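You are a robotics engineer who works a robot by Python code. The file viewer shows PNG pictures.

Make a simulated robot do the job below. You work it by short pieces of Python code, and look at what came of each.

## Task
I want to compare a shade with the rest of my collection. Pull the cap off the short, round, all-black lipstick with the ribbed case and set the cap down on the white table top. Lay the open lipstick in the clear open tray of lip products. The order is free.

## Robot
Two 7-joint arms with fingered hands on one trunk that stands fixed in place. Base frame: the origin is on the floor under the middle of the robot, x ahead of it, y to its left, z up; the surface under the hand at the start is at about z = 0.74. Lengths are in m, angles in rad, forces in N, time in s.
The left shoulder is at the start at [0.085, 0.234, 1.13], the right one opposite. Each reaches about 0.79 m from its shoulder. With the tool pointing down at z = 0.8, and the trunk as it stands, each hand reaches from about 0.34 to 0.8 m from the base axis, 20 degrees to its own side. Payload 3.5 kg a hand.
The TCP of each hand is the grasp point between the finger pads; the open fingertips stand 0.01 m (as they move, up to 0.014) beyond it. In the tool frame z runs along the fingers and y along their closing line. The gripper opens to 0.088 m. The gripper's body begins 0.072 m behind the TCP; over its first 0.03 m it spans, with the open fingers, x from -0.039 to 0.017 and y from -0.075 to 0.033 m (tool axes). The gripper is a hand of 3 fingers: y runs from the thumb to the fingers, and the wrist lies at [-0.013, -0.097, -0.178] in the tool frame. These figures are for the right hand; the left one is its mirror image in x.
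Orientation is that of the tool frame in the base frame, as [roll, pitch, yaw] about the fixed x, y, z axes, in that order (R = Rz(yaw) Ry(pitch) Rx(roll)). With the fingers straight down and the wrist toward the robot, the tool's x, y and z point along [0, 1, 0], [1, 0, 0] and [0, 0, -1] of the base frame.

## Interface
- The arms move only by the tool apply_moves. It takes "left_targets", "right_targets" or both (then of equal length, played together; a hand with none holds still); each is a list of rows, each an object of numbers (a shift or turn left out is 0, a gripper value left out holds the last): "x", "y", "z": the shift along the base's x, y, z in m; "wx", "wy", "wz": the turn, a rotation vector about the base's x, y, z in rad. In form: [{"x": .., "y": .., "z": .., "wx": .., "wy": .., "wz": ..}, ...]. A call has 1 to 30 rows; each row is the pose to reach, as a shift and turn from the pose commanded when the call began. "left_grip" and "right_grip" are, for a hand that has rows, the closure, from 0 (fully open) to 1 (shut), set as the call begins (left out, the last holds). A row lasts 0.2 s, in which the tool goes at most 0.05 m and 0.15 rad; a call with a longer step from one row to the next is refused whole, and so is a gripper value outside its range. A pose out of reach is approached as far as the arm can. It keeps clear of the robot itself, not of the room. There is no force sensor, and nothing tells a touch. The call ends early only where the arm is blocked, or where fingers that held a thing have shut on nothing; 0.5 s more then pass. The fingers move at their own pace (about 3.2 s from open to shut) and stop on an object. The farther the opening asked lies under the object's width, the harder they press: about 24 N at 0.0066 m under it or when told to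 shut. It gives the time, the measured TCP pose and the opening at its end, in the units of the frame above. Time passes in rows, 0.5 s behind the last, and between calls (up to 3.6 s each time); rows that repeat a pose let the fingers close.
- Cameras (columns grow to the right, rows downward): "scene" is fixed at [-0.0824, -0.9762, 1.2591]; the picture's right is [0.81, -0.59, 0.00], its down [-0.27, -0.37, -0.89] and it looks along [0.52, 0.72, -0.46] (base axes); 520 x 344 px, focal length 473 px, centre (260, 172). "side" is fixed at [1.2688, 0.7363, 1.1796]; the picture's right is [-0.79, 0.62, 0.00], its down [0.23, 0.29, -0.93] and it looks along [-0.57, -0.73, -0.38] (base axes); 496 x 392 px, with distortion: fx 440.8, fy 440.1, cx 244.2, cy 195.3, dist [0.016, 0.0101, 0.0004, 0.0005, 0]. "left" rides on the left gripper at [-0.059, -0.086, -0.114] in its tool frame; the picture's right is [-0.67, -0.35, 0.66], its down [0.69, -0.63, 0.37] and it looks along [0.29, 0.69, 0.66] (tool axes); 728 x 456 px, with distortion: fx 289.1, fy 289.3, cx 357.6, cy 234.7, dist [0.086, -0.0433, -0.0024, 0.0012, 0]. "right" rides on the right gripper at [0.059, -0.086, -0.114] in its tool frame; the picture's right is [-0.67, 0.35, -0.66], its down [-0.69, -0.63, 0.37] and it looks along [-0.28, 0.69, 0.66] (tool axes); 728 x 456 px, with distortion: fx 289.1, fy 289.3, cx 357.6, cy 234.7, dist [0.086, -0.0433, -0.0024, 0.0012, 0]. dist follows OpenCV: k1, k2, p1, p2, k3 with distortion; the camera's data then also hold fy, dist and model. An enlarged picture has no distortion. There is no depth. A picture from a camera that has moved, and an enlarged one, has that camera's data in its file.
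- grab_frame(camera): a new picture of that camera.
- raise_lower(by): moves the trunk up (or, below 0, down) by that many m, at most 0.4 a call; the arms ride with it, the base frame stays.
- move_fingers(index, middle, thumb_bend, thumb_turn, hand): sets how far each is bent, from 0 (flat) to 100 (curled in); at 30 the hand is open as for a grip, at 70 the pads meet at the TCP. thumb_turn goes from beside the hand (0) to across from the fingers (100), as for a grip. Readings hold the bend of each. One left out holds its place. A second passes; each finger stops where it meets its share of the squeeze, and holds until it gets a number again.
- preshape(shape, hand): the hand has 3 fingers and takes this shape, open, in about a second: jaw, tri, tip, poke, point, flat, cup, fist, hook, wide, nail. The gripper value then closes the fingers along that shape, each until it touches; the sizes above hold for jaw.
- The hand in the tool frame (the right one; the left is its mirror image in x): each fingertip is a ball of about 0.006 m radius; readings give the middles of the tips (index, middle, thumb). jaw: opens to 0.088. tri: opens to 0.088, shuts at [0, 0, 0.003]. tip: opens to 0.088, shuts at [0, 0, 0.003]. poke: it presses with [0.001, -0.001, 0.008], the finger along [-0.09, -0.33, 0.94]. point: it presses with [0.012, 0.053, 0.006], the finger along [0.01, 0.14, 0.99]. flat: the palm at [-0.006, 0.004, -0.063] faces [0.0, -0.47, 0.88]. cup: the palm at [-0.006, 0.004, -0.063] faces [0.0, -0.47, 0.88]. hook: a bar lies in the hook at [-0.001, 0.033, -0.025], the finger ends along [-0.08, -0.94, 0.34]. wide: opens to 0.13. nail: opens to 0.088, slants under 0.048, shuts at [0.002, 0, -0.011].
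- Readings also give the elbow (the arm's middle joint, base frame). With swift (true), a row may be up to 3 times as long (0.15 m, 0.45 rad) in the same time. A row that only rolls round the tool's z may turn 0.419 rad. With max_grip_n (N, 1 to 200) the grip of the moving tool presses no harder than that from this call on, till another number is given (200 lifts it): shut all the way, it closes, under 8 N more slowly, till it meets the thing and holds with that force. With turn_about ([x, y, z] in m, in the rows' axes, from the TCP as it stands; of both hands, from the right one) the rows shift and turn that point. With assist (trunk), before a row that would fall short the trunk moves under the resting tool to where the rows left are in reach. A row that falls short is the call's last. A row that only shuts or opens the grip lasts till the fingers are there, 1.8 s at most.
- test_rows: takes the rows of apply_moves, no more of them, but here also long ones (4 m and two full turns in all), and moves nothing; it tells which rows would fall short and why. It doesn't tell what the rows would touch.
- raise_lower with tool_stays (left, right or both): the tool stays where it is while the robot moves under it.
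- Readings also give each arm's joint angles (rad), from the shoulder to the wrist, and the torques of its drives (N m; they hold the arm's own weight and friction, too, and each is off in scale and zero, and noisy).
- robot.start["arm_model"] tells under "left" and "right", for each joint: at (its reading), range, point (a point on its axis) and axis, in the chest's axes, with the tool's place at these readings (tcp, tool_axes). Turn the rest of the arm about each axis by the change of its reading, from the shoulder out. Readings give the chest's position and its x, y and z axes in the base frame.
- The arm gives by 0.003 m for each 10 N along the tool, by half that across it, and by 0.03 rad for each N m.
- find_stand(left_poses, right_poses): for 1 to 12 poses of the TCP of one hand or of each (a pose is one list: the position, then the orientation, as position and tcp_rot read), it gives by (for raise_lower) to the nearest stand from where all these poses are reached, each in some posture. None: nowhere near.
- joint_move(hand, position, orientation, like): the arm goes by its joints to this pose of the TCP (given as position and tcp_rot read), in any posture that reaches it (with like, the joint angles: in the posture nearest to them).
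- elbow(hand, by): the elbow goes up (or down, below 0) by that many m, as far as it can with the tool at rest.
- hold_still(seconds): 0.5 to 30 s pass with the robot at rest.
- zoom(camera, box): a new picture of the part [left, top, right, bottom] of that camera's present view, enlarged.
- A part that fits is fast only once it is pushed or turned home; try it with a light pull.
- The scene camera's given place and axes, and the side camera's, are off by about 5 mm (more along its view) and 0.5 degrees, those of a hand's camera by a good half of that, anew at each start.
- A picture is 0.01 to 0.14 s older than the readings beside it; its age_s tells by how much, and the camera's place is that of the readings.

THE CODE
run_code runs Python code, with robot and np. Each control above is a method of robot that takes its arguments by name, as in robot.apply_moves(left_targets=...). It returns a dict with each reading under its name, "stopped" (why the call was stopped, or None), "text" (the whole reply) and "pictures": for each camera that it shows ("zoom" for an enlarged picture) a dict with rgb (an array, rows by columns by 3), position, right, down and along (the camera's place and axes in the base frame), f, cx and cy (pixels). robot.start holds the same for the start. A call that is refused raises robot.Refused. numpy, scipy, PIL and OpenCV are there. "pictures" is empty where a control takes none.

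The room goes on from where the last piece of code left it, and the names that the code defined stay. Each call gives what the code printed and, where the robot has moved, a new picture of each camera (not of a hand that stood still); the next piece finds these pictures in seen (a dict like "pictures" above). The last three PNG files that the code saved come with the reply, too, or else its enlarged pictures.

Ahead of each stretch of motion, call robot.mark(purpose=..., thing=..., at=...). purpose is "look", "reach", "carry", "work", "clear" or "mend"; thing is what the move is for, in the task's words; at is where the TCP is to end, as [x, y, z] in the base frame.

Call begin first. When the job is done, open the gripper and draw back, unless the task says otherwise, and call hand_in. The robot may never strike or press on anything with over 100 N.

Request:
begin()

```text
The code runs in /workdir/runs/start0.
clock: 0.0
left_position: [0.4903, -0.0235, 1.0622]
left_tcp_rot: [-3.141, 0.0, 1.569]
left_grip_width: 0.0877
left_shape: jaw
left_bend: [30.0, 30.0, 30.0, 97.0]
left_fingertips: [[-0.0049, 0.048, 0.0021], [0.0086, 0.0505, 0.0036], [-0.0008, -0.0503, 0.0007]]
left_joint angles: [1.696, 0.529, -0.915, 1.822, 1.918, -2.429, 2.36]
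left_joint torques: [13.45, 2.92, 6.66, 0.01, -0.38, -0.25, -0.02]
left_elbow: [0.3878, 0.2591, 1.1455]
right_position: [0.3437, -0.3863, 1.0291]
right_tcp_rot: [-3.139, 0.0, 1.569]
right_grip_width: 0.0876
right_shape: jaw
right_bend: [30.0, 30.0, 30.0, 97.0]
right_fingertips: [[0.0044, 0.0492, 0.0022], [-0.0091, 0.0495, 0.0032], [0.0001, -0.0501, 0.0008]]
right_joint angles: [-0.632, 1.463, 1.154, 2.407, 1.936, -1.539, 1.093]
right_joint torques: [1.51, 5.64, 3.59, -1.28, -0.14, 0.2, 0.07]
right_elbow: [0.0059, -0.5375, 1.1304]
trunk travel left (down, up): [-0.197, 0.257]
chest position: [0.0256, -0.0022, 1.1191]
chest axes: [[0.9842, 0.0003, -0.1772], [0.0, 1.0, 0.0016], [0.1772, -0.0016, 0.9842]]
at 0 s; pictures: scene, right, left, side
```

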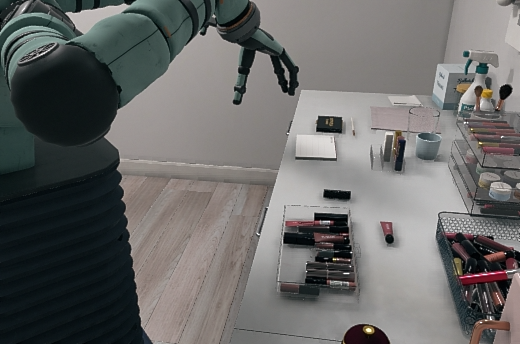

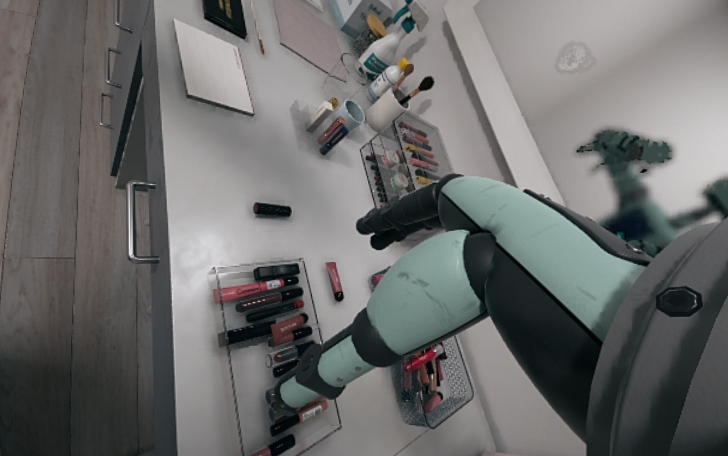

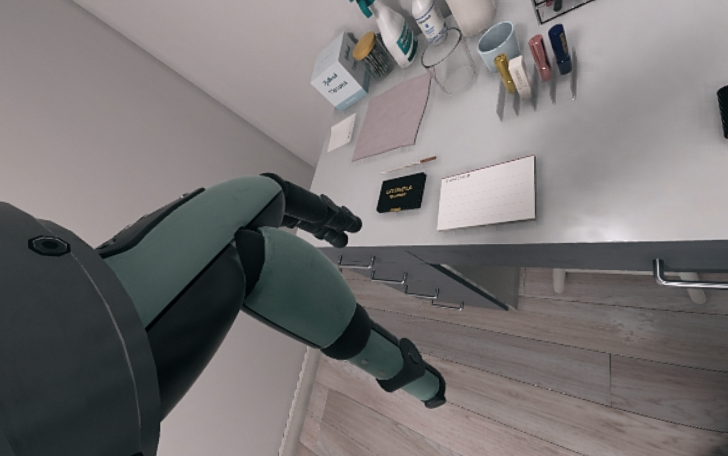

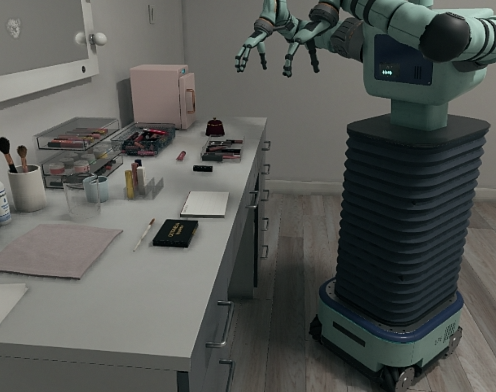

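```python
print(robot.start.keys())
for k,v in robot.start['pictures'].items():
    print(k,{a:b for a,b in v.items() if a!='rgb'})
print(robot.start['arm_model'])
z1=robot.zoom(camera='scene',box=[300,170,380,223])
z2=robot.zoom(camera='right',box=[230,180,330,243])
z3=robot.zoom(camera='side',box=[170,140,250,203])
for z in (z1,z2,z3):
    print({a:b for a,b in z['pictures']['zoom'].items() if a!='rgb'}, z['pictures']['zoom']['rgb'].shape)
```

```text
dict_keys(['stopped', 'text', 'clock', 'left_position', 'left_tcp_rot', 'left_grip_width', 'left_shape', 'left_bend', 'left_fingertips', 'left_joint angles', 'left_joint torques', 'left_elbow', 'right_position', 'right_tcp_rot', 'right_grip_width', 'right_shape', 'right_bend', 'right_fingertips', 'right_joint angles', 'right_joint torques', 'right_elbow', 'trunk travel left (down, up)', 'chest position', 'chest axes', 'pictures', 'arm_model'])
scene {'position': array([-0.0824, -0.9762,  1.2591]), 'right': array([ 0.8089, -0.5879,  0.    ]), 'down': array([-0.2678, -0.3684, -0.8902]), 'along': array([ 0.5234,  0.7201, -0.4555]), 'f': 472.6, 'cx': 260.0, 'cy': 172.0, 'age_s': 0.026}
right {'position': array([ 0.258 , -0.3272,  1.1456]), 'right': array([ 0.3505, -0.6703,  0.6541]), 'down': array([-0.629 , -0.686 , -0.3658]), 'along': array([ 0.6939, -0.2832, -0.662 ]), 'f': 289.1, 'cx': 357.6, 'cy': 234.7, 'fy': 289.3, 'dist': array([ 0.086 , -0.0433, -0.0024,  0.0012,  0.    ]), 'model': 'radial', 'age_s': 0.037}
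left {'position': array([ 0.4043, -0.0821,  1.1768]), 'right': array([-0.348 , -0.6699, -0.6559]), 'down': array([-0.6297,  0.6853, -0.3659]), 'along': array([ 0.6946,  0.2857, -0.6603]), 'f': 289.1, 'cx': 357.6, 'cy': 234.7, 'fy': 289.3, 'dist': array([ 0.086 , -0.0433, -0.0024,  0.0012,  0.    ]), 'model': 'radial', 'age_s': 0.044}
side {'position': array([1.2688, 0.7363, 1.1796]), 'right': array([-0.785 ,  0.6195,  0.    ]), 'down': array([ 0.2327,  0.2949, -0.9268]), 'along': array([-0.5742, -0.7275, -0.3756]), 'f': 440.8, 'cx': 244.2, 'cy': 195.3, 'fy': 440.1, 'dist': array([0.016 , 0.0101, 0.0004, 0.0005, 0.    ]), 'model': 'radial', 'age_s': 0.041}
{'left': {'at': [1.69576, 0.52849, -0.91385, 1.82212, 1.91847, -2.4295, 2.35986], 'range': [[-1.15192, 2.96706], [-0.40143, 2.56563], [-2.56563, 2.56563], [0.03491, 2.51327], [-2.86234, 2.86234], [-2.86234, 2.86234], [-3.00197, 3.00197]], 'point': [[0.037, 0.1748, 0.0005], [0.0567, 0.2356, 0.0219], [0.144, 0.2519, 0.0386], [0.3505, 0.2633, 0.0885], [0.3652, 0.1759, 0.1253], [0.3374, -0.0064, 0.1867], [0.3779, -0.0065, 0.1495]], 'axis': [[0.0005, -0.9558, -0.294], [-0.1272, -0.2917, 0.948], [-0.966, -0.1806, -0.1852], [0.2383, -0.3426, -0.9088], [0.1427, 0.9379, -0.3162], [-0.781, 0.6145, -0.1117], [-0.7359, 0.0018, 0.6771]], 'slides': [False, False, False, False, False, False, False], 'tcp': [0.4648, -0.0195, 0.0293], 'tool_axes': [[0.0003, 1.0, -0.0024], [0.9836, 0.0002, 0.1802], [0.1802, -0.0024, -0.9836]]}, 'right': {'at': [-0.63094, 1.46293, 1.15314, 2.40733, 1.93592, -1.53955, 1.09275], 'range': [[-1.15192, 2.96706], [-0.40143, 2.56563], [-2.56563, 2.56563], [0.03491, 2.51327], [-2.86234, 2.86234], [-2.86234, 2.86234], [-3.00197, 3.00197]], 'point': [[0.0369, -0.1713, 0.0011], [0.0251, -0.2375, 0.0048], [0.0039, -0.3253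, 0.0018], [-0.0217, -0.5363, 0.0099], [0.0576, -0.507, 0.0552], [0.1983, -0.395, 0.1289], [0.2387, -0.3951, 0.0916]], 'axis': [[-0.001, -0.9549, 0.297], [-0.8089, 0.1754, 0.5612], [-0.2342, -0.9716, -0.0338], [-0.5206, 0.096, 0.8484], [0.724, 0.5763, 0.3791], [0.8891, -0.3979, 0.2262], [0.7345, -0.0016, -0.6786]], 'slides': [False, False, False, False, False, False, False], 'tcp': [0.3253, -0.3827, -0.0288], 'tool_axes': [[0.0, 1.0, -0.0023], [0.984, 0.0004, 0.1782], [0.1782, -0.0023, -0.984]]}}
{'position': array([-0.0824, -0.9762,  1.2591]), 'right': array([ 0.8089, -0.5879,  0.    ]), 'down': array([-0.2678, -0.3684, -0.8902]), 'along': array([ 0.5234,  0.7201, -0.4555]), 'f': 3067.2, 'cx': -259.2, 'cy': 13.0, 'age_s': 0.026} (344, 520, 3)
{'position': array([ 0.258 , -0.3272,  1.1456]), 'right': array([ 0.3505, -0.6703,  0.6541]), 'down': array([-0.629 , -0.686 , -0.3658]), 'along': array([ 0.6939, -0.2832, -0.662 ]), 'f': 2089.5, 'cx': 918.4, 'cy': 393.1, 'age_s': 0.037} (453, 728, 3)
{'position': array([1.2688, 0.7363, 1.1796]), 'right': array([-0.785 ,  0.6195,  0.    ]), 'down': array([ 0.2327,  0.2949, -0.9268]), 'along': array([-0.5742, -0.7275, -0.3756]), 'f': 2709.7, 'cx': 458.3, 'cy': 340.3, 'age_s': 0.041} (388, 496, 3)
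at 0 s; pictures: 002_zoom.png, 003_zoom.png, 004_zoom.png
```

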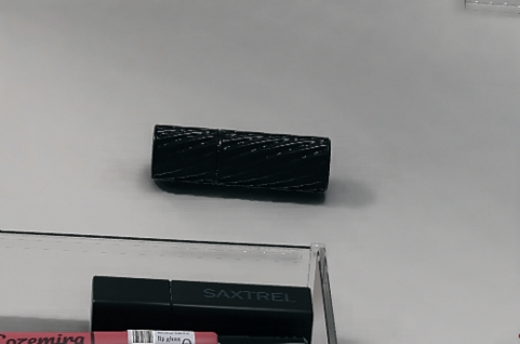

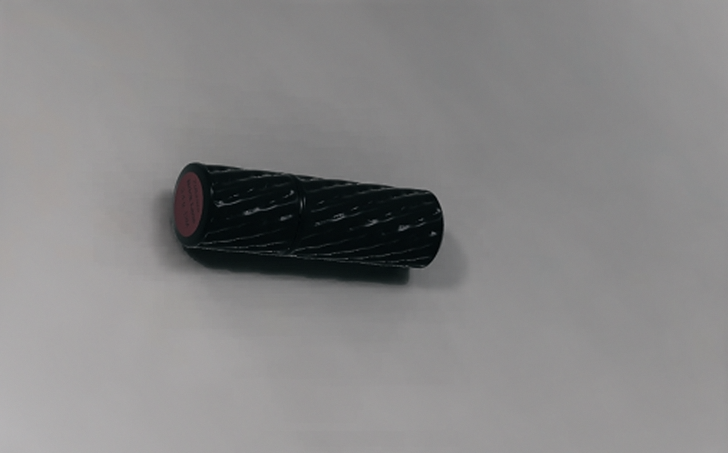

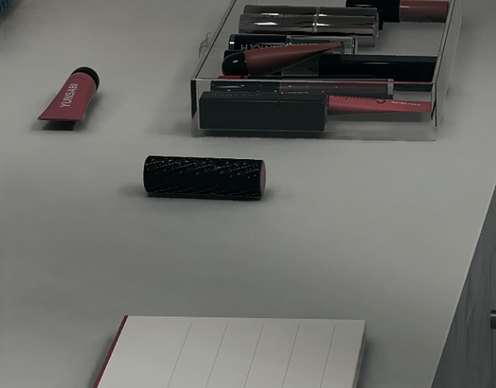

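```python
import cv2
from PIL import Image
from scipy.spatial.transform import Rotation as Rot
def ray(p,u,v):
    if 'dist' in p:
        K=np.array([[p['f'],0,p['cx']],[0,p['fy'],p['cy']],[0,0,1]])
        x,y=cv2.undistortPoints(np.array([[[u,v]]],float),K,np.array(p['dist']))[0,0]
    else:
        x=(u-p['cx'])/p['f'];y=(v-p['cy'])/p['f']
    d=x*p['right']+y*p['down']+p['along']
    return np.array(p['position']),d/np.linalg.norm(d)
def onz(p,u,v,z):
    o,d=ray(p,u,v); return o+d*(z-o[2])/d[2]
def tri(*rs):
    A=np.zeros((3,3));b=np.zeros(3)
    for o,d in rs:
        M=np.eye(3)-np.outer(d,d);A+=M;b+=M@o
    x=np.linalg.solve(A,b)
    return x,[float(np.linalg.norm(np.cross(x-o,d))) for o,d in rs]
def proj(p,X):
    X=np.atleast_2d(X)-p['position']
    c=np.c_[X@p['right'],X@p['down'],X@p['along']]
    if 'dist' in p:
        K=np.array([[p['f'],0,p['cx']],[0,p['fy'],p['cy']],[0,0,1]])
        return cv2.projectPoints(c,np.zeros(3),np.zeros(3),K,np.array(p['dist']))[0][:,0]
    return np.c_[p['cx']+p['f']*c[:,0]/c[:,2],p['cy']+p['f']*c[:,1]/c[:,2]]
np.set_printoptions(precision=4,suppress=True)
S,Rr,D=[z['pictures']['zoom'] for z in (z1,z2,z3)]
print('base end',tri(ray(S,154,152),ray(Rr,190,204),ray(D,263,180)))
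print('base end',tri(ray(S,154,152),ray(Rr,190,204)))
print('cap end',tri(ray(S,329,165),ray(Rr,428,229),ray(D,147,175)))
print('cap end',tri(ray(S,329,165),ray(Rr,428,229)))
for z in (0.745,0.75,0.755):
    print(z,onz(S,154,152,z),onz(S,329,165,z),onz(Rr,190,204,z),onz(Rr,428,229,z),onz(D,263,180,z),onz(D,147,175,z))
t1=robot.zoom(camera='scene',box=[240,195,400,301])['pictures']['zoom']
t2=robot.zoom(camera='right',box=[130,240,450,456])['pictures']['zoom']
t3=robot.zoom(camera='side',box=[180,115,260,178])['pictures']['zoom']
```

```text
base end (array([ 0.5555, -0.3256,  0.746 ]), [0.006047858923106466, 0.005557454716895519, 0.002607449399576863])
base end (array([ 0.562 , -0.3227,  0.7386]), [0.004591734296531862, 0.00459173429653174])
cap end (array([ 0.5969, -0.3677,  0.7464]), [0.0052043044979748765, 0.004628659412868732, 0.002512251586037006])
cap end (array([ 0.6035, -0.3656,  0.7398]), [0.003592769171900626, 0.0035927691719008304])
0.745 [ 0.5607 -0.329   0.745 ] [ 0.6021 -0.37    0.745 ] [ 0.5519 -0.3213  0.745 ] [ 0.5946 -0.3639  0.745 ] [ 0.5488 -0.3335  0.745 ] [ 0.5902 -0.3761  0.745 ]
0.75 [ 0.5544 -0.3353  0.75  ] [ 0.5955 -0.3759  0.75  ] [ 0.5482 -0.3214  0.75  ] [ 0.5904 -0.3634  0.75  ] [ 0.5571 -0.3212  0.75  ] [ 0.598  -0.3633  0.75  ]
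0.755 [ 0.5482 -0.3416  0.755 ] [ 0.5888 -0.3818  0.755 ] [ 0.5445 -0.3215  0.755 ] [ 0.5862 -0.3629  0.755 ] [ 0.5654 -0.3089  0.755 ] [ 0.6058 -0.3505  0.755 ]
at 0 s; pictures: 005_zoom.png, 006_zoom.png, 007_zoom.png
```

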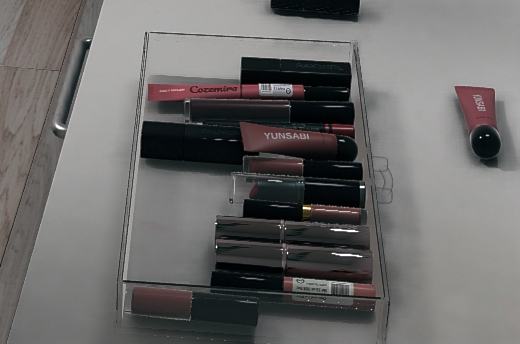

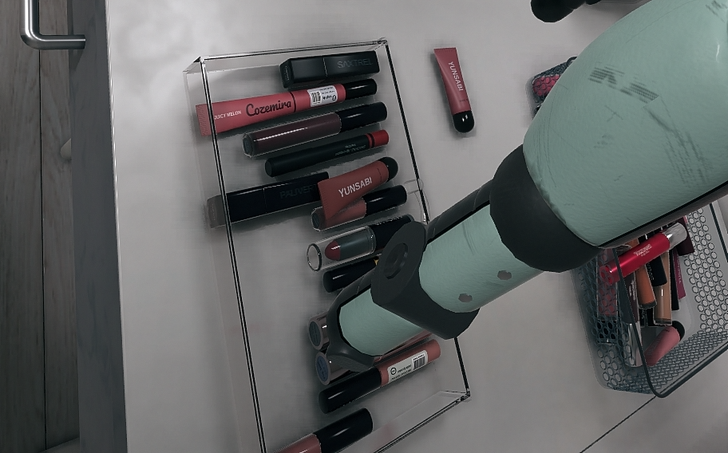

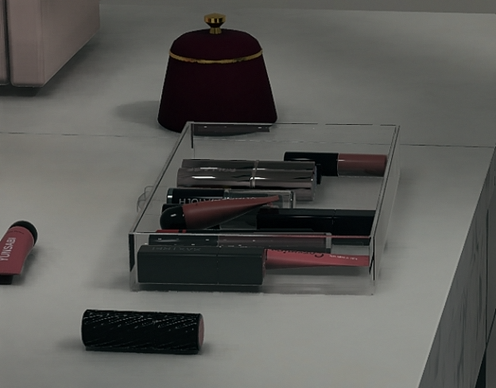

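```python
def topdown(p,z,x0,x1,y0,y1,res=0.0005,grid=0.05):
    xs=np.arange(x1,x0,-res); ys=np.arange(y1,y0,-res)
    X,Y=np.meshgrid(xs,ys,indexing='ij')
    P=np.c_[X.ravel(),Y.ravel(),np.full(X.size,z)]
    Q=P-p['position']; c=np.c_[Q@p['right'],Q@p['down'],Q@p['along']]
    x=c[:,0]/c[:,2];y=c[:,1]/c[:,2]
    bad=c[:,2]<0.01
    if 'dist' in p:
        k1,k2,p1,p2,k3=p['dist'];r2=x*x+y*y;bad|=r2>2.6
        s=1+k1*r2+k2*r2*r2
        x,y=x*s+2*p1*x*y+p2*(r2+2*x*x),y*s+p1*(r2+2*y*y)+2*p2*x*y
    u=p['cx']+p['f']*x; v=p['cy']+p.get('fy',p['f'])*y
    u[bad]=-10
    im=cv2.remap(p['rgb'],u.reshape(X.shape).astype('f4'),v.reshape(X.shape).astype('f4'),cv2.INTER_CUBIC)
    im=np.ascontiguousarray(im)
    for gx in np.arange(np.ceil(x0/grid)*grid,x1,grid):
        r=int(round((x1-gx)/res)); cv2.line(im,(0,r),(im.shape[1],r),(0,160,255),1); cv2.putText(im,'%.2f'%gx,(2,r-2),0,0.4,(255,255,0),1)
    for gy in np.arange(np.ceil(y0/grid)*grid,y1,grid):
        c_=int(round((y1-gy)/res)); cv2.line(im,(c_,0),(c_,im.shape[0]),(0,160,255),1); cv2.putText(im,'%.2f'%gy,(c_+2,12),0,0.4,(255,255,0),1)
    return im
P0=robot.start['pictures']
Image.fromarray(topdown(P0['scene'],0.74,0.1,1.2,-0.9,0.5,0.0014,0.1)).save('map_all.png')
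Image.fromarray(topdown(t1,0.75,0.25,0.65,-0.65,-0.25,0.0005)).save('map_scene.png')
Image.fromarray(topdown(t2,0.75,0.25,0.65,-0.65,-0.25,0.0005)).save('map_right.png')
# tray rim corners
print(tri(ray(t1,147,32),ray(t2,201,58),ray(t3,371,237)))
print(tri(ray(t1,356,42),ray(t2,386,41),ray(t3,133,232)))
print(tri(ray(t1,387,298),ray(t2,469,394),ray(t3,190,123)))
print(tri(ray(t1,121,281),ray(t3,397,126)))
```

```text
(array([ 0.4318, -0.3448,  0.7689]), [0.005787060710161856, 0.006765490273182437, 0.0020638485077054394])
(array([ 0.527 , -0.4301,  0.7695]), [0.005266651816316651, 0.004468918110953758, 0.002307477739741908])
(array([ 0.369 , -0.6071,  0.7702]), [0.004515298451324267, 0.003960847438975351, 0.0005950541906365777])
(array([ 0.2779, -0.5222,  0.7706]), [0.002260015447142842, 0.0022600154471427653])
at 0 s; pictures: map_all.png, map_scene.png, map_right.png
```

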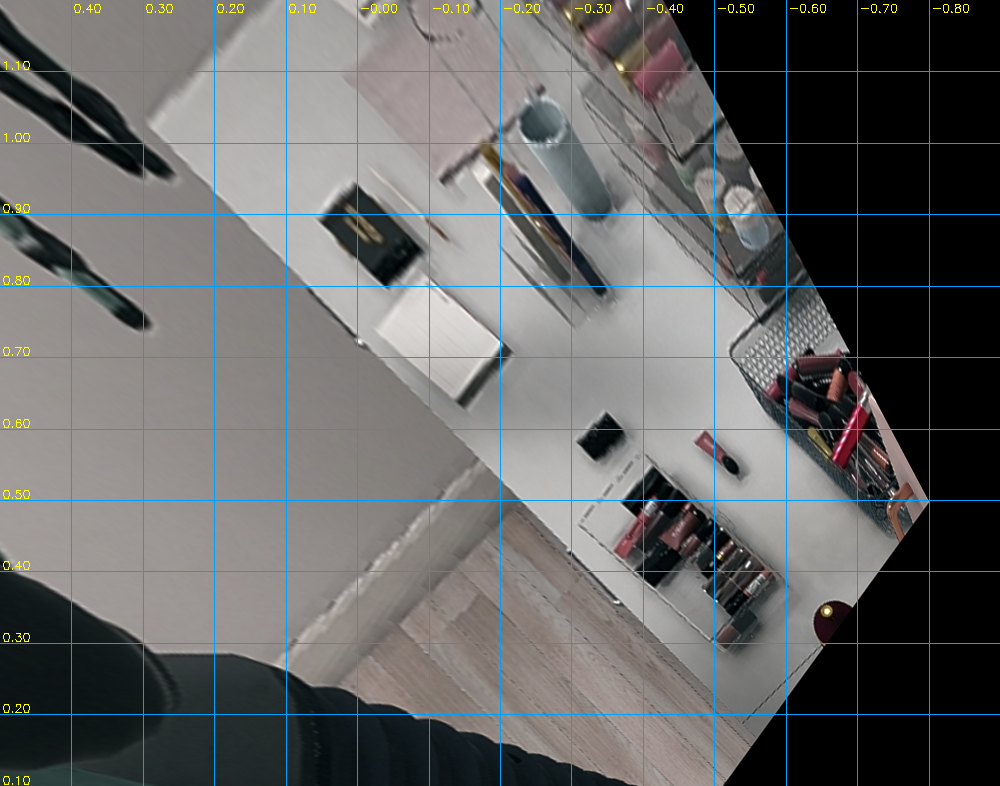

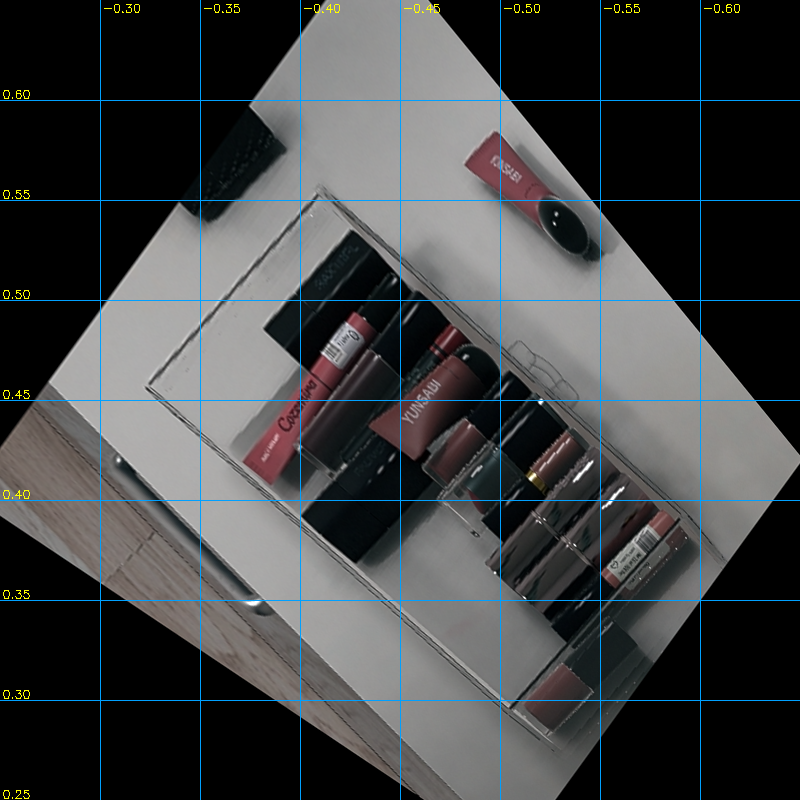

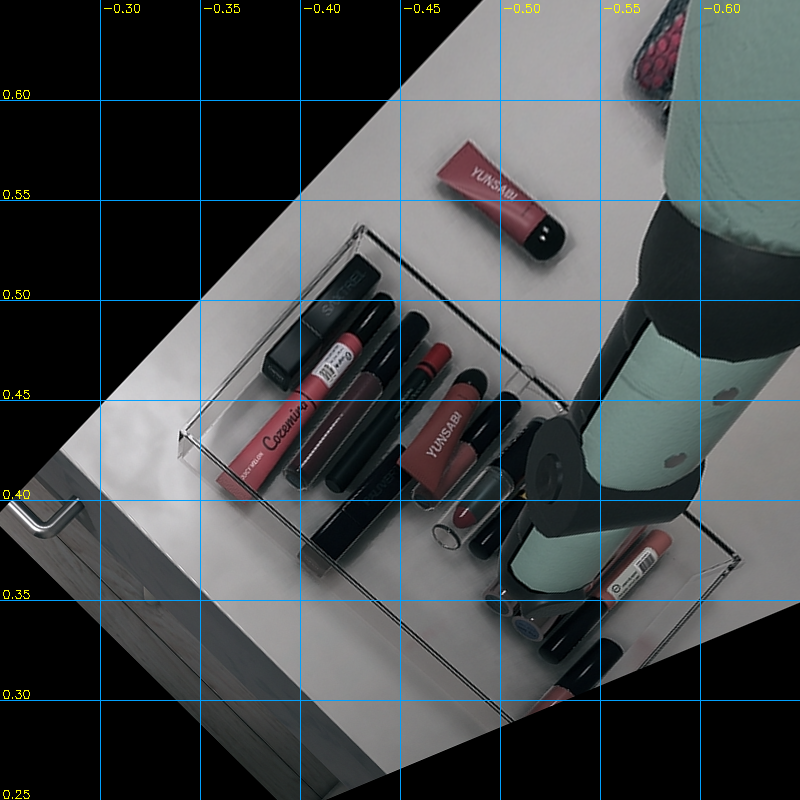

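```python
from scipy.optimize import least_squares
AM=robot.start['arm_model']
st=robot.start
def chest(s): return np.array(s['chest position']),np.array(s['chest axes']).T
def fk(h,q,ch=None,allp=False):
    m=AM[h]; R=np.eye(3); t=np.zeros(3); pts=[]
    for i in range(7):
        a=np.array(m['axis'][i]);a/=np.linalg.norm(a);p=np.array(m['point'][i])
        pts.append(R@p+t)
        Ri=Rot.from_rotvec(a*(q[i]-m['at'][i])).as_matrix()
        t=R@(p-Ri@p)+t; R=R@Ri
    c,C=ch if ch is not None else chest(st)
    P=c+C@(R@np.array(m['tcp'])+t); Rt=C@R@np.array(m['tool_axes']).T
    if allp: return P,Rt,np.array([c+C@p for p in pts])
    return P,Rt
def ik(h,P,R,q0,ch=None,w=0.003):
    rg=np.array(AM[h]['range']);q0=np.clip(q0,rg[:,0]+.031,rg[:,1]-.031)
    def f(q):
        p,r=fk(h,q,ch); return np.r_[p-P,0.2*Rot.from_matrix(r@R.T).as_rotvec(),w*(q-q0)]
    s=least_squares(f,q0,bounds=(rg[:,0]+.03,rg[:,1]-.03),max_nfev=60)
    return s.x,np.linalg.norm(s.fun[:6])
R0=np.array([[0,1,0],[1,0,0],[0,0,-1.]]).T
def ori(yaw,pitch=0,roll=0):
    # yaw: heading of tool y; pitch>0: fingers swing forward; roll about tool y
    return Rot.from_euler('z',yaw,degrees=True).as_matrix()@Rot.from_euler('y',-pitch,degrees=True).as_matrix()@Rot.from_euler('x',roll,degrees=True).as_matrix()@R0
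def rpy(R): return Rot.from_matrix(R).as_euler('xyz').tolist()
def pose(h,s=None):
    s=s or st
    return np.array(s[h+'_position']),Rot.from_euler('xyz',s[h+'_tcp_rot']).as_matrix()
for h in ('left','right'):
    print(fk(h,st[h+'_joint angles'],allp=True))
for P in ([0.58,-0.22,0.765],[0.60,-0.26,0.765]):
  for y in (-45,-20,0):
    for p in (0,20,40):
        r=robot.find_stand(left_poses=[P+rpy(ori(y,p))])
        print(P,y,p,r['text'][:150].replace('\n',' '))
print(robot.find_stand(right_poses=[[0.561,-0.333,0.75]+rpy(ori(45)),[0.343,-0.475,0.755]+rpy(ori(-42))])['text'])
```

```text
(array([ 0.4884, -0.0214,  1.0653]), array([[-0.001 ,  1.    ,  0.0033],
       [ 1.    ,  0.001 , -0.0002],
       [-0.0002,  0.0033, -1.    ]]), array([[ 0.0621,  0.1726,  1.1133],
       [ 0.0853,  0.2334,  1.131 ],
       [ 0.1742,  0.2497,  1.132 ],
       [ 0.3862,  0.2612,  1.1446],
       [ 0.4073,  0.1737,  1.178 ],
       [ 0.3909, -0.0088,  1.2428],
       [ 0.4242, -0.0088,  1.1991]]))
(array([ 0.3407, -0.3848,  1.0326]), array([[ 0.0003,  1.    ,  0.001 ],
       [ 1.    , -0.0003, -0.0001],
       [-0.0001,  0.001 , -1.    ]]), array([[ 0.0621, -0.1735,  1.1134],
       [ 0.0511, -0.2397,  1.119 ],
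       [ 0.0297, -0.3275,  1.1197],
       [ 0.0059, -0.5385,  1.1319],
       [ 0.092 , -0.5093,  1.1625],
       [ 0.2436, -0.3974,  1.2102],
       [ 0.2768, -0.3975,  1.1664]]))
[0.58, -0.22, 0.765] -45 0 by: -0.1
[0.58, -0.22, 0.765] -45 20 by: -0.1
[0.58, -0.22, 0.765] -45 40 by: -0.1
[0.58, -0.22, 0.765] -20 0 by: -0.1
[0.58, -0.22, 0.765] -20 20 by: -0.1
[0.58, -0.22, 0.765] -20 40 by: -0.1
[0.58, -0.22, 0.765] 0 0 by: None
[0.58, -0.22, 0.765] 0 20 by: -0.1
[0.58, -0.22, 0.765] 0 40 by: -0.1
[0.6, -0.26, 0.765] -45 0 by: None
[0.6, -0.26, 0.765] -45 20 by: -0.1
[0.6, -0.26, 0.765] -45 40 by: -0.1
[0.6, -0.26, 0.765] -20 0 by: None
[0.6, -0.26, 0.765] -20 20 by: -0.1
[0.6, -0.26, 0.765] -20 40 by: -0.1
[0.6, -0.26, 0.765] 0 0 by: None
[0.6, -0.26, 0.765] 0 20 by: None
[0.6, -0.26, 0.765] 0 40 by: None
by: -0.1
at 0 s; pictures: scene, side
```

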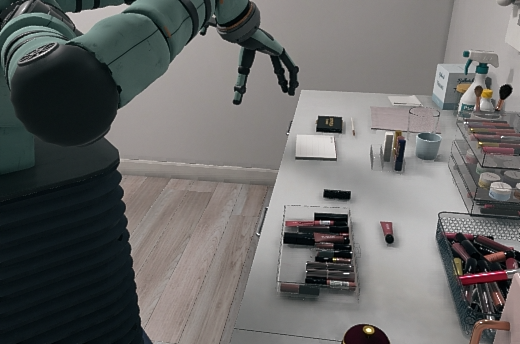

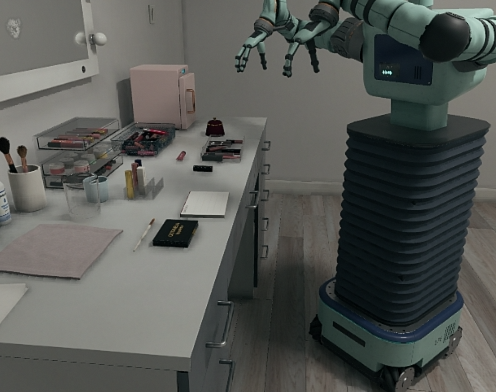

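```python
def row(dp,dr): return dict(x=float(dp[0]),y=float(dp[1]),z=float(dp[2]),wx=float(dr[0]),wy=float(dr[1]),wz=float(dr[2]))
def rel(h,P,R,s=None):
    p,r=pose(h,s); return row(np.array(P)-p,Rot.from_matrix(R@r.T).as_rotvec())
print(robot.test_rows(right_targets=[rel('right',[0.561,-0.333,0.83],ori(45)),rel('right',[0.561,-0.333,0.75],ori(45))])['text'])
print(robot.test_rows(right_targets=[rel('right',[0.343,-0.475,0.83],ori(-42)),rel('right',[0.343,-0.475,0.755],ori(-42))])['text'])
print(robot.find_stand(right_poses=[[0.561,-0.333,0.75]+rpy(ori(45))])['text'])
print(robot.find_stand(right_poses=[[0.343,-0.475,0.755]+rpy(ori(-42))])['text'])
c,C=chest(st)
qr=np.array(st['right_joint angles']);ql=np.array(st['left_joint angles'])
for dz in (0,-0.1):
    ch=(c+[0,0,dz],C)
    print('dz',dz)
    for P,o in (([0.561,-0.333,0.75],(45,0,0)),([0.561,-0.333,0.75],(45,0,-20)),([0.343,-0.475,0.755],(-42,0,0)),([0.55,-0.22,0.88],(90,0,0)),([0.55,-0.22,0.88],(90,45,0)),([0.5,-0.2,0.9],(90,60,0)),([0.5,-0.2,0.9],(60,60,0)),([0.5,-0.2,0.9],(45,60,0)),([0.5,-0.2,0.9],(120,20,0))):
        q,e=ik('right',np.array(P),ori(*o),qr,ch,0.001);print('R',P,o,q.round(2),round(e,4),fk('right',q,ch,True)[2][3])
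    for P,o in (([0.58,-0.22,0.765],(-45,0,0)),([0.58,-0.22,0.765],(-45,30,0)),([0.6,-0.26,0.755],(-45,30,0)),([0.6,-0.24,0.755],(-90,20,0)),([0.55,-0.22,0.88],(-90,45,0)),([0.5,-0.2,0.9],(-90,60,0)),([0.5,-0.2,0.9],(-120,60,0))):
        q,e=ik('left',np.array(P),ori(*o),ql,ch,0.001);print('L',P,o,q.round(2),round(e,4),fk('left',q,ch,True)[2][3])
```

```text
every row is in reach
right fingertips at the last pose, as now bent (base frame): [[0.591, -0.293, 0.75], [0.601, -0.303, 0.749], [0.524, -0.367, 0.751]]
every row is in reach
right fingertips at the last pose, as now bent (base frame): [[0.381, -0.503, 0.755], [0.373, -0.514, 0.754], [0.304, -0.44, 0.756]]
by: -0.1
by: 0.0
dz 0
R [0.561, -0.333, 0.75] (45, 0, 0) [-1.12  2.54  0.53  1.67  0.84  0.2   0.81] 0.0901 [ 0.2541 -0.4367  1.2199]
R [0.561, -0.333, 0.75] (45, 0, -20) [-1.12  2.54  0.54  1.76 -0.6  -0.21  2.27] 0.0807 [ 0.2543 -0.4365  1.22  ]
R [0.343, -0.475, 0.755] (-42, 0, 0) [-0.28  0.81  0.19  2.16  0.76 -1.55  1.46] 0.0 [-0.0215 -0.4619  0.9242]
R [0.55, -0.22, 0.88] (90, 0, 0) [ 0.91  0.49  0.03  1.35  2.09 -2.42 -0.22] 0.0 [ 0.3015 -0.3411  0.9405]
R [0.55, -0.22, 0.88] (90, 45, 0) [ 0.88  0.34  0.51  0.98  2.47 -2.53 -0.44] 0.0 [ 0.2939 -0.3143  0.919 ]
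R [0.5, -0.2, 0.9] (90, 60, 0) [ 0.68  0.25  0.5   1.24  2.7  -2.42 -0.38] 0.0 [ 0.245  -0.3031  0.8731]
R [0.5, -0.2, 0.9] (60, 60, 0) [ 0.32  0.23  0.36  1.73  2.19 -1.49 -0.79] 0.0001 [ 0.1415 -0.3126  0.8286]
R [0.5, -0.2, 0.9] (45, 60, 0) [ 0.27  1.09 -0.48  1.94  0.37  0.37  0.42] 0.0 [ 0.1255 -0.4978  0.9647]
R [0.5, -0.2, 0.9] (120, 20, 0) [ 0.99  0.71 -0.35  1.18  2.83 -2.44 -0.56] 0.0011 [ 0.309  -0.3827  0.9841]
L [0.58, -0.22, 0.765] (-45, 0, 0) [ 1.56 -0.31 -1.39  0.2   1.59 -0.67  0.25] 0.0124 [0.3022 0.0463 1.0332]
L [0.58, -0.22, 0.765] (-45, 30, 0) [ 1.39 -0.01 -1.59  0.81 -0.1  -0.4   1.85] 0.0001 [0.3391 0.1359 0.9962]
L [0.6, -0.26, 0.755] (-45, 30, 0) [ 1.39 -0.34 -1.52  0.2  -0.7  -0.1   2.23] 0.0139 [0.2858 0.0532 0.9922]
L [0.6, -0.24, 0.755] (-90, 20, 0) [ 1.5  -0.19 -1.77  0.2  -0.29  0.73  1.3 ] 0.0576 [0.3195 0.0817 1.0131]
L [0.55, -0.22, 0.88] (-90, 45, 0) [ 1.58  0.09 -1.73  0.63  0.24  0.89  0.86] 0.0001 [0.3647 0.1495 1.0501]
L [0.5, -0.2, 0.9] (-90, 60, 0) [ 1.33  0.29 -1.4   1.07  0.18  0.76  0.64] 0.0001 [0.3599 0.2261 1.0011]
L [0.5, -0.2, 0.9] (-120, 60, 0) [ 1.4  -0.14 -0.44  0.19  2.79 -1.82 -1.28] 0.029 [0.3376 0.1076 1.0204]
dz -0.1
R [0.561, -0.333, 0.75] (45, 0, 0) [-1.12  2.54  0.66  1.49 -0.05  0.41  1.63] 0.0231 [ 0.2559 -0.4339  1.122 ]
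R [0.561, -0.333, 0.75] (45, 0, -20) [-1.12  2.54  0.7   1.65  1.04 -0.07  0.58] 0.005 [ 0.2563 -0.4332  1.1225]
R [0.343, -0.475, 0.755] (-42, 0, 0) [-0.39  1.19  0.38  2.32  1.13 -1.67  1.74] 0.0 [-0.0056 -0.5226  0.9255]
R [0.55, -0.22, 0.88] (90, 0, 0) [ 1.08  0.68 -0.1   1.38  2.37 -2.44 -0.  ] 0.0001 [ 0.326  -0.3726  0.9046]
R [0.55, -0.22, 0.88] (90, 45, 0) [ 0.92  0.44  0.4   1.17  2.6  -2.41 -0.23] 0.0 [ 0.3038 -0.3356  0.8404]
R [0.5, -0.2, 0.9] (90, 60, 0) [ 0.74  0.33  0.45  1.44  2.69 -2.22 -0.23] 0.0 [ 0.2619 -0.3205  0.7913]
R [0.5, -0.2, 0.9] (60, 60, 0) [ 0.51  1.35 -0.53  1.93  0.1   0.58  0.91] 0.0 [ 0.1623 -0.5212  0.9481]
R [0.5, -0.2, 0.9] (45, 60, 0) [ 0.31  1.27 -0.33  2.13  0.7   0.17  0.43] 0.0 [ 0.1331 -0.5201  0.9176]
R [0.5, -0.2, 0.9] (120, 20, 0) [ 1.07  0.82 -0.31  1.38  2.83 -2.3  -0.4 ] 0.0271 [ 0.3138 -0.4029  0.9198]
L [0.58, -0.22, 0.765] (-45, 0, 0) [ 1.66 -0.14 -1.13  0.53  1.4  -1.01  0.52] 0.0001 [0.3381 0.0775 0.9734]
L [0.58, -0.22, 0.765] (-45, 30, 0) [ 1.54  0.16 -1.48  1.15  0.35 -0.6   1.55] 0.0 [0.3699 0.17   0.9493]
L [0.6, -0.26, 0.755] (-45, 30, 0) [ 1.59 -0.05 -1.54  0.76  0.39 -0.4   1.48] 0.0 [0.3476 0.1064 0.9494]
L [0.6, -0.24, 0.755] (-90, 20, 0) [ 1.61 -0.16 -1.13  0.2   2.54 -0.93 -1.14] 0.0333 [0.334  0.077  0.9589]
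L [0.55, -0.22, 0.88] (-90, 45, 0) [ 1.74  0.28 -1.64  0.93  0.23  0.71  1.06] 0.0001 [0.3835 0.1846 1.0165]
L [0.5, -0.2, 0.9] (-90, 60, 0) [ 1.46  0.42 -1.32  1.3   0.24  0.55  0.84] 0.0 [0.3775 0.2515 0.9529]
L [0.5, -0.2, 0.9] (-120, 60, 0) [ 1.56 -0.13 -0.24  0.19  2.73 -1.91 -1.07] 0.0092 [0.3497 0.1012 0.967 ]
at 0 s; pictures: scene, side
```

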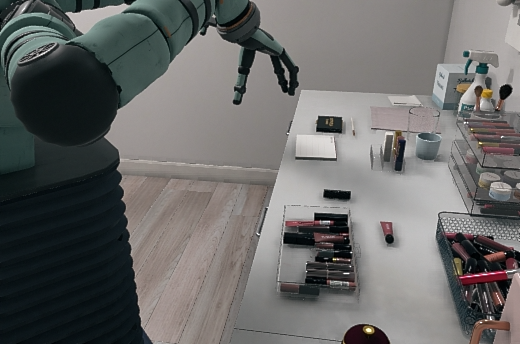

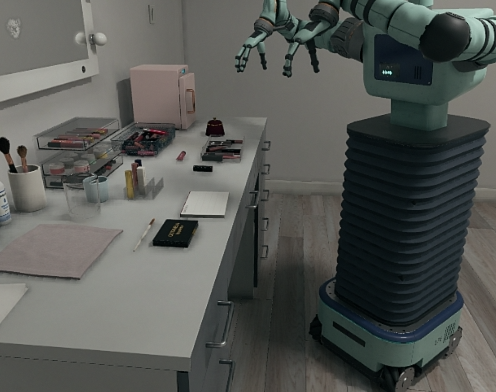

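```python
E=[onz(t2,107,5,0.74),onz(t2,125,450,0.74),onz(P0['left'],400,246,0.74),onz(P0['left'],720,241,0.74),onz(P0['right'],155,20,0.74)]
E=np.array(E);print(E)
e0=E.mean(0);u=np.linalg.svd(E-e0)[2][0];u*=np.sign(u[0]);n=np.array([u[1],-u[0],0]);print(e0,u,n)
print('notepad',onz(P0['right'],187,97,0.745),onz(P0['right'],254,115,0.745),onz(P0['left'],536,219,0.745),onz(P0['left'],535,155,0.745))
sh=np.array([0.085,0.234,0.74]);foot=e0+u*((sh-e0)@u);print('foot',foot)
for s_ in (0.0,0.04):
  for d in (0.05,0.07,0.09,0.11):
    P=foot+u*s_+n*d;P[2]=0.768
    print(s_,d,P,robot.test_rows(left_targets=[rel('left',P,ori(-42))])['text'][:330].replace('\n',' '),robot.find_stand(left_poses=[list(P)+rpy(ori(-42))])['text'])
```

```text
[[ 0.428  -0.2812  0.74  ]
 [ 0.2635 -0.4445  0.74  ]
 [ 0.7552  0.0394  0.74  ]
 [ 0.4816 -0.2336  0.74  ]
 [ 0.6932 -0.0127  0.74  ]]
[ 0.5243 -0.1865  0.74  ] [0.7092 0.705  0.    ] [ 0.705  -0.7092  0.    ]
notepad [ 0.6192 -0.1359  0.745 ] [ 0.7024 -0.2037  0.745 ] [ 0.6206 -0.1455  0.745 ] [ 0.7013 -0.2157  0.745 ]
foot [ 0.5136 -0.1972  0.74  ]
0.0 0.05 [ 0.5488 -0.2326  0.768 ] left hand would fall short: row 1 (row 1: the arm would meet the robot's body; short by 0.006 m and 0.017 rad; the last pose is in reach with the trunk moved by -0.1 m; with assist the robot looks for a place from which the rows are in reach) left fingertips at the last pose, as now bent (base frame): [[0.581, -0.267, 0.768], [0 by: -0.1
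0.0 0.07 [ 0.5629 -0.2468  0.768 ] left hand would fall short: row 1 (row 1: the arm would meet the robot's body; short by 0.031 m and 0.052 rad; the last pose is in reach with the trunk moved by -0.1 m; with assist the robot looks for a place from which the rows are in reach) left fingertips at the last pose, as now bent (base frame): [[0.595, -0.281, 0.768], [0 by: -0.1
0.0 0.09 [ 0.577 -0.261  0.768] left hand would fall short: row 1 (row 1: the arm would meet the robot's body; short by 0.056 m and 0.105 rad; the last pose is in reach with the trunk moved by -0.15 m; with assist the robot looks for a place from which the rows are in reach) left fingertips at the last pose, as now bent (base frame): [[0.61, -0.296, 0.768], [0 by: None
0.0 0.11 [ 0.5911 -0.2752  0.768 ] left hand would fall short: row 1 (row 1: the arm would meet the robot's body; short by 0.08 m and 0.157 rad; no clear posture reaches the last pose from here; with assist the robot looks for a place from which the rows are in reach) left fingertips at the last pose, as now bent (base frame): [[0.624, -0.31, 0.768], [0.634, -0.3 by: None
0.04 0.05 [ 0.5772 -0.2044  0.768 ] every row is in reach left fingertips at the last pose, as now bent (base frame): [[0.61, -0.239, 0.768], [0.62, -0.229, 0.767], [0.539, -0.169, 0.769]] by: -0.1
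0.04 0.07 [ 0.5913 -0.2186  0.768 ] left hand would fall short: row 1 (row 1: the arm would meet the robot's body; short by 0.027 m and 0.052 rad; the last pose is in reach with the trunk moved by -0.1 m; with assist the robot looks for a place from which the rows are in reach) left fingertips at the last pose, as now bent (base frame): [[0.624, -0.253, 0.768], [0 by: -0.1
0.04 0.09 [ 0.6054 -0.2328  0.768 ] left hand would fall short: row 1 (row 1: the arm would meet the robot's body; short by 0.052 m and 0.087 rad; the last pose is in reach with the trunk moved by -0.15 m; with assist the robot looks for a place from which the rows are in reach) left fingertips at the last pose, as now bent (base frame): [[0.638, -0.267, 0.768], [ by: None
0.04 0.11 [ 0.6195 -0.247   0.768 ] left hand would fall short: row 1 (row 1: the arm would meet the robot's body; short by 0.075 m and 0.14 rad; no clear posture reaches the last pose from here; with assist the robot looks for a place from which the rows are in reach) left fingertips at the last pose, as now bent (base frame): [[0.652, -0.282, 0.768], [0.662, -0. by: None
at 0 s; pictures: scene, side
```

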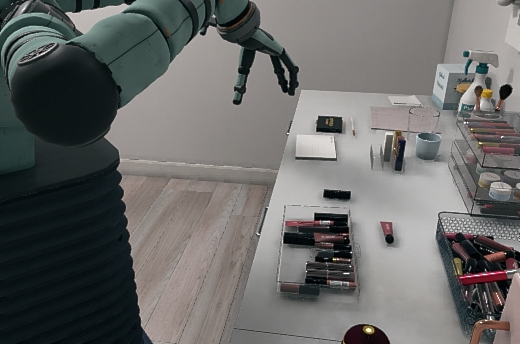

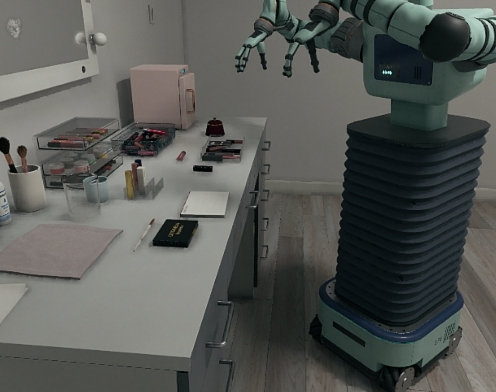

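```python
def follow(h,q,P,R,ch,n=10):
    p0,r0=fk(h,q,ch);rv=Rot.from_matrix(R@r0.T).as_rotvec();emax=0
    for k in range(1,n+1):
        q,e=ik(h,p0+(np.array(P)-p0)*k/n,Rot.from_rotvec(rv*k/n).as_matrix()@r0,q,ch,0.003);emax=max(e,emax)
    return q,emax
ch=(c+[0,0,-0.15],C)
qp,e=follow('right',qr,[0.561,-0.333,0.753],ori(45),ch);print('pick',qp.round(2),e,fk('right',qp,ch,True)[2][3])
H=np.array([0.56,-0.25,0.87])
for o in [(90,0,-90),(90,0,-60),(90,0,-45),(110,0,-45),(110,0,-60),(70,0,-90),(70,0,-75),(90,20,-60),(120,0,-30),(45,0,-90)]:
    R=ori(*o);a=-R[:,0]
    q,e=follow('right',qp,H,R,ch)
    print(o,'a',a,'z',R[:,2],'turn',round(Rot.from_matrix(R@ori(45).T).magnitude(),2),q.round(2),round(e,4),fk('right',q,ch,True)[2][3])
    for yw in (-45,-70):
        ax=np.cross([0,0,1],a);s_=np.linalg.norm(ax)
        RL=(Rot.from_rotvec(ax/s_*np.arctan2(s_,a[2])).as_matrix() if s_>1e-6 else np.eye(3))@ori(yw)
        q,e=follow('left',ql,H+a*0.035,RL,ch)
        print('    L',yw,q.round(2),round(e,4),fk('left',q,ch,True)[2][3])
```

```text
pick [-1.12  2.48  0.85  1.45  2.83 -0.58 -0.78] 0.01115911896071483 [ 0.246  -0.4424  1.0754]
(90, 0, -90) a [ 0. -0.  1.] z [ 1. -0. -0.] turn 1.72 [-0.96  2.4   0.59  2.01  1.66  0.99 -1.92] 0.0001 [ 0.2196 -0.4572  1.0923]
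    L -45 [ 2.01 -0.2  -0.66  0.38  1.39 -1.41  0.57] 0.0003 [0.3158 0.0399 1.0229]
    L -70 [ 2.04 -0.21 -0.5   0.2   1.59 -1.38 -0.06] 0.01 [0.3121 0.0379 1.0343]
(90, 0, -60) a [ 0.5   -0.     0.866] z [ 0.866 -0.    -0.5  ] turn 1.29 [-1.12  2.22  1.12  1.93  2.83 -0.05 -2.23] 0.0032 [ 0.1853 -0.4869  1.0771]
    L -45 [ 2.02 -0.15 -0.74  0.19  1.91 -1.5   0.55] 0.059 [0.3222 0.0493 1.0299]
    L -70 [ 1.96 -0.13 -0.54  0.19  1.95 -1.53  0.12] 0.0687 [0.3322 0.0614 1.021 ]
(90, 0, -45) a [ 0.7071 -0.      0.7071] z [ 0.7071 -0.     -0.7071] turn 1.1 [-1.12  2.27  1.2   1.79  2.56 -0.42 -1.58] 0.0 [ 0.1988 -0.4773  1.0807]
    L -45 [ 1.97 -0.12 -0.78  0.19  2.11 -1.58  0.64] 0.0875 [0.3321 0.061  1.0202]
    L -70 [ 1.91 -0.11 -0.56  0.19  2.13 -1.59  0.24] 0.0949 [0.3406 0.0721 1.0086]
(110, 0, -45) a [0.6645 0.2418 0.7071] z [ 0.6645  0.2418 -0.7071] turn 1.35 [-1.12  2.31  1.22  1.68  2.83 -0.72 -1.88] 0.0286 [ 0.208  -0.4705  1.0822]
    L -45 [ 1.91 -0.11 -0.52  0.19  1.95 -1.48  0.54] 0.0544 [0.3404 0.072  1.0101]
    L -70 [ 1.84 -0.11 -0.29  0.19  1.98 -1.51  0.1 ] 0.0643 [0.3474 0.0821 0.9966]
(110, 0, -60) a [0.4698 0.171  0.866 ] z [ 0.8138  0.2962 -0.5   ] turn 1.5 [-1.12  2.23  1.19  1.83  2.83 -0.44 -2.17] 0.0408 [ 0.1889 -0.4839  1.0793]
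    L -45 [ 1.98 -0.14 -0.54  0.19  1.78 -1.44  0.48] 0.0362 [0.3291 0.0575 1.0242]
    L -70 [ 1.92 -0.13 -0.37  0.19  1.87 -1.47  0.02] 0.0475 [0.3383 0.0692 1.0137]
(70, 0, -90) a [ 0. -0.  1.] z [ 0.9397 -0.342  -0.    ] turn 1.62 [-0.93  2.54  0.62  2.16  2.21  1.3  -2.45] 0.0047 [ 0.2469 -0.4255  1.1034]
    L -45 [ 2.01 -0.2  -0.66  0.38  1.39 -1.41  0.57] 0.0003 [0.3158 0.0399 1.0229]
    L -70 [ 2.04 -0.21 -0.5   0.2   1.59 -1.38 -0.06] 0.01 [0.3121 0.0379 1.0343]
(70, 0, -75) a [ 0.2432 -0.0885  0.9659] z [ 0.9077 -0.3304 -0.2588] turn 1.37 [-0.69  2.54  0.49  2.18  2.5   0.95 -2.18] 0.0045 [ 0.2268 -0.4177  1.139 ]
    L -45 [ 2.09 -0.21 -0.77  0.19  1.71 -1.45  0.51] 0.0372 [0.3054 0.031  1.0378]
    L -70 [ 2.04 -0.18 -0.63  0.19  1.82 -1.48  0.04] 0.0478 [0.3174 0.044  1.0332]
(90, 20, -60) a [ 0.5    -0.2962  0.8138] z [ 0.866   0.171  -0.4698] turn 1.21 [-0.9   2.3   0.67  1.89  1.25  0.62 -0.72] 0.0192 [ 0.1974 -0.4716  1.0952]
    L -45 [ 2.1  -0.19 -1.04  0.2   2.08 -1.61  0.61] 0.0956 [0.308  0.0335 1.036 ]
    L -70 [ 2.04 -0.16 -0.86  0.19  2.13 -1.62  0.22] 0.104 [0.3194 0.0458 1.0304]
(120, 0, -30) a [0.75  0.433 0.5  ] z [ 0.433  0.25  -0.866] turn 1.4 [-1.12  2.42  1.29  1.51  2.83 -1.1  -1.65] 0.0467 [ 0.2357 -0.447   1.0856]
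    L -45 [ 1.8  -0.1  -0.28  0.19  1.95 -1.46  0.51] 0.048 [0.3512 0.0885 0.9851]
    L -70 [ 1.73 -0.11 -0.06  0.19  1.99 -1.49  0.06] 0.0586 [0.3546 0.096  0.9686]
(45, 0, -90) a [ 0. -0.  1.] z [ 0.7071 -0.7071 -0.    ] turn 1.57 [-1.12  2.54  1.01  2.2   0.4  -1.6   1.15] 0.026 [ 0.2587 -0.4273  1.0789]
    L -45 [ 2.01 -0.2  -0.66  0.38  1.39 -1.41  0.57] 0.0003 [0.3158 0.0399 1.0229]
    L -70 [ 2.04 -0.21 -0.5   0.2   1.59 -1.38 -0.06] 0.01 [0.3121 0.0379 1.0343]
at 0 s; pictures: none, as the robot has not moved
```

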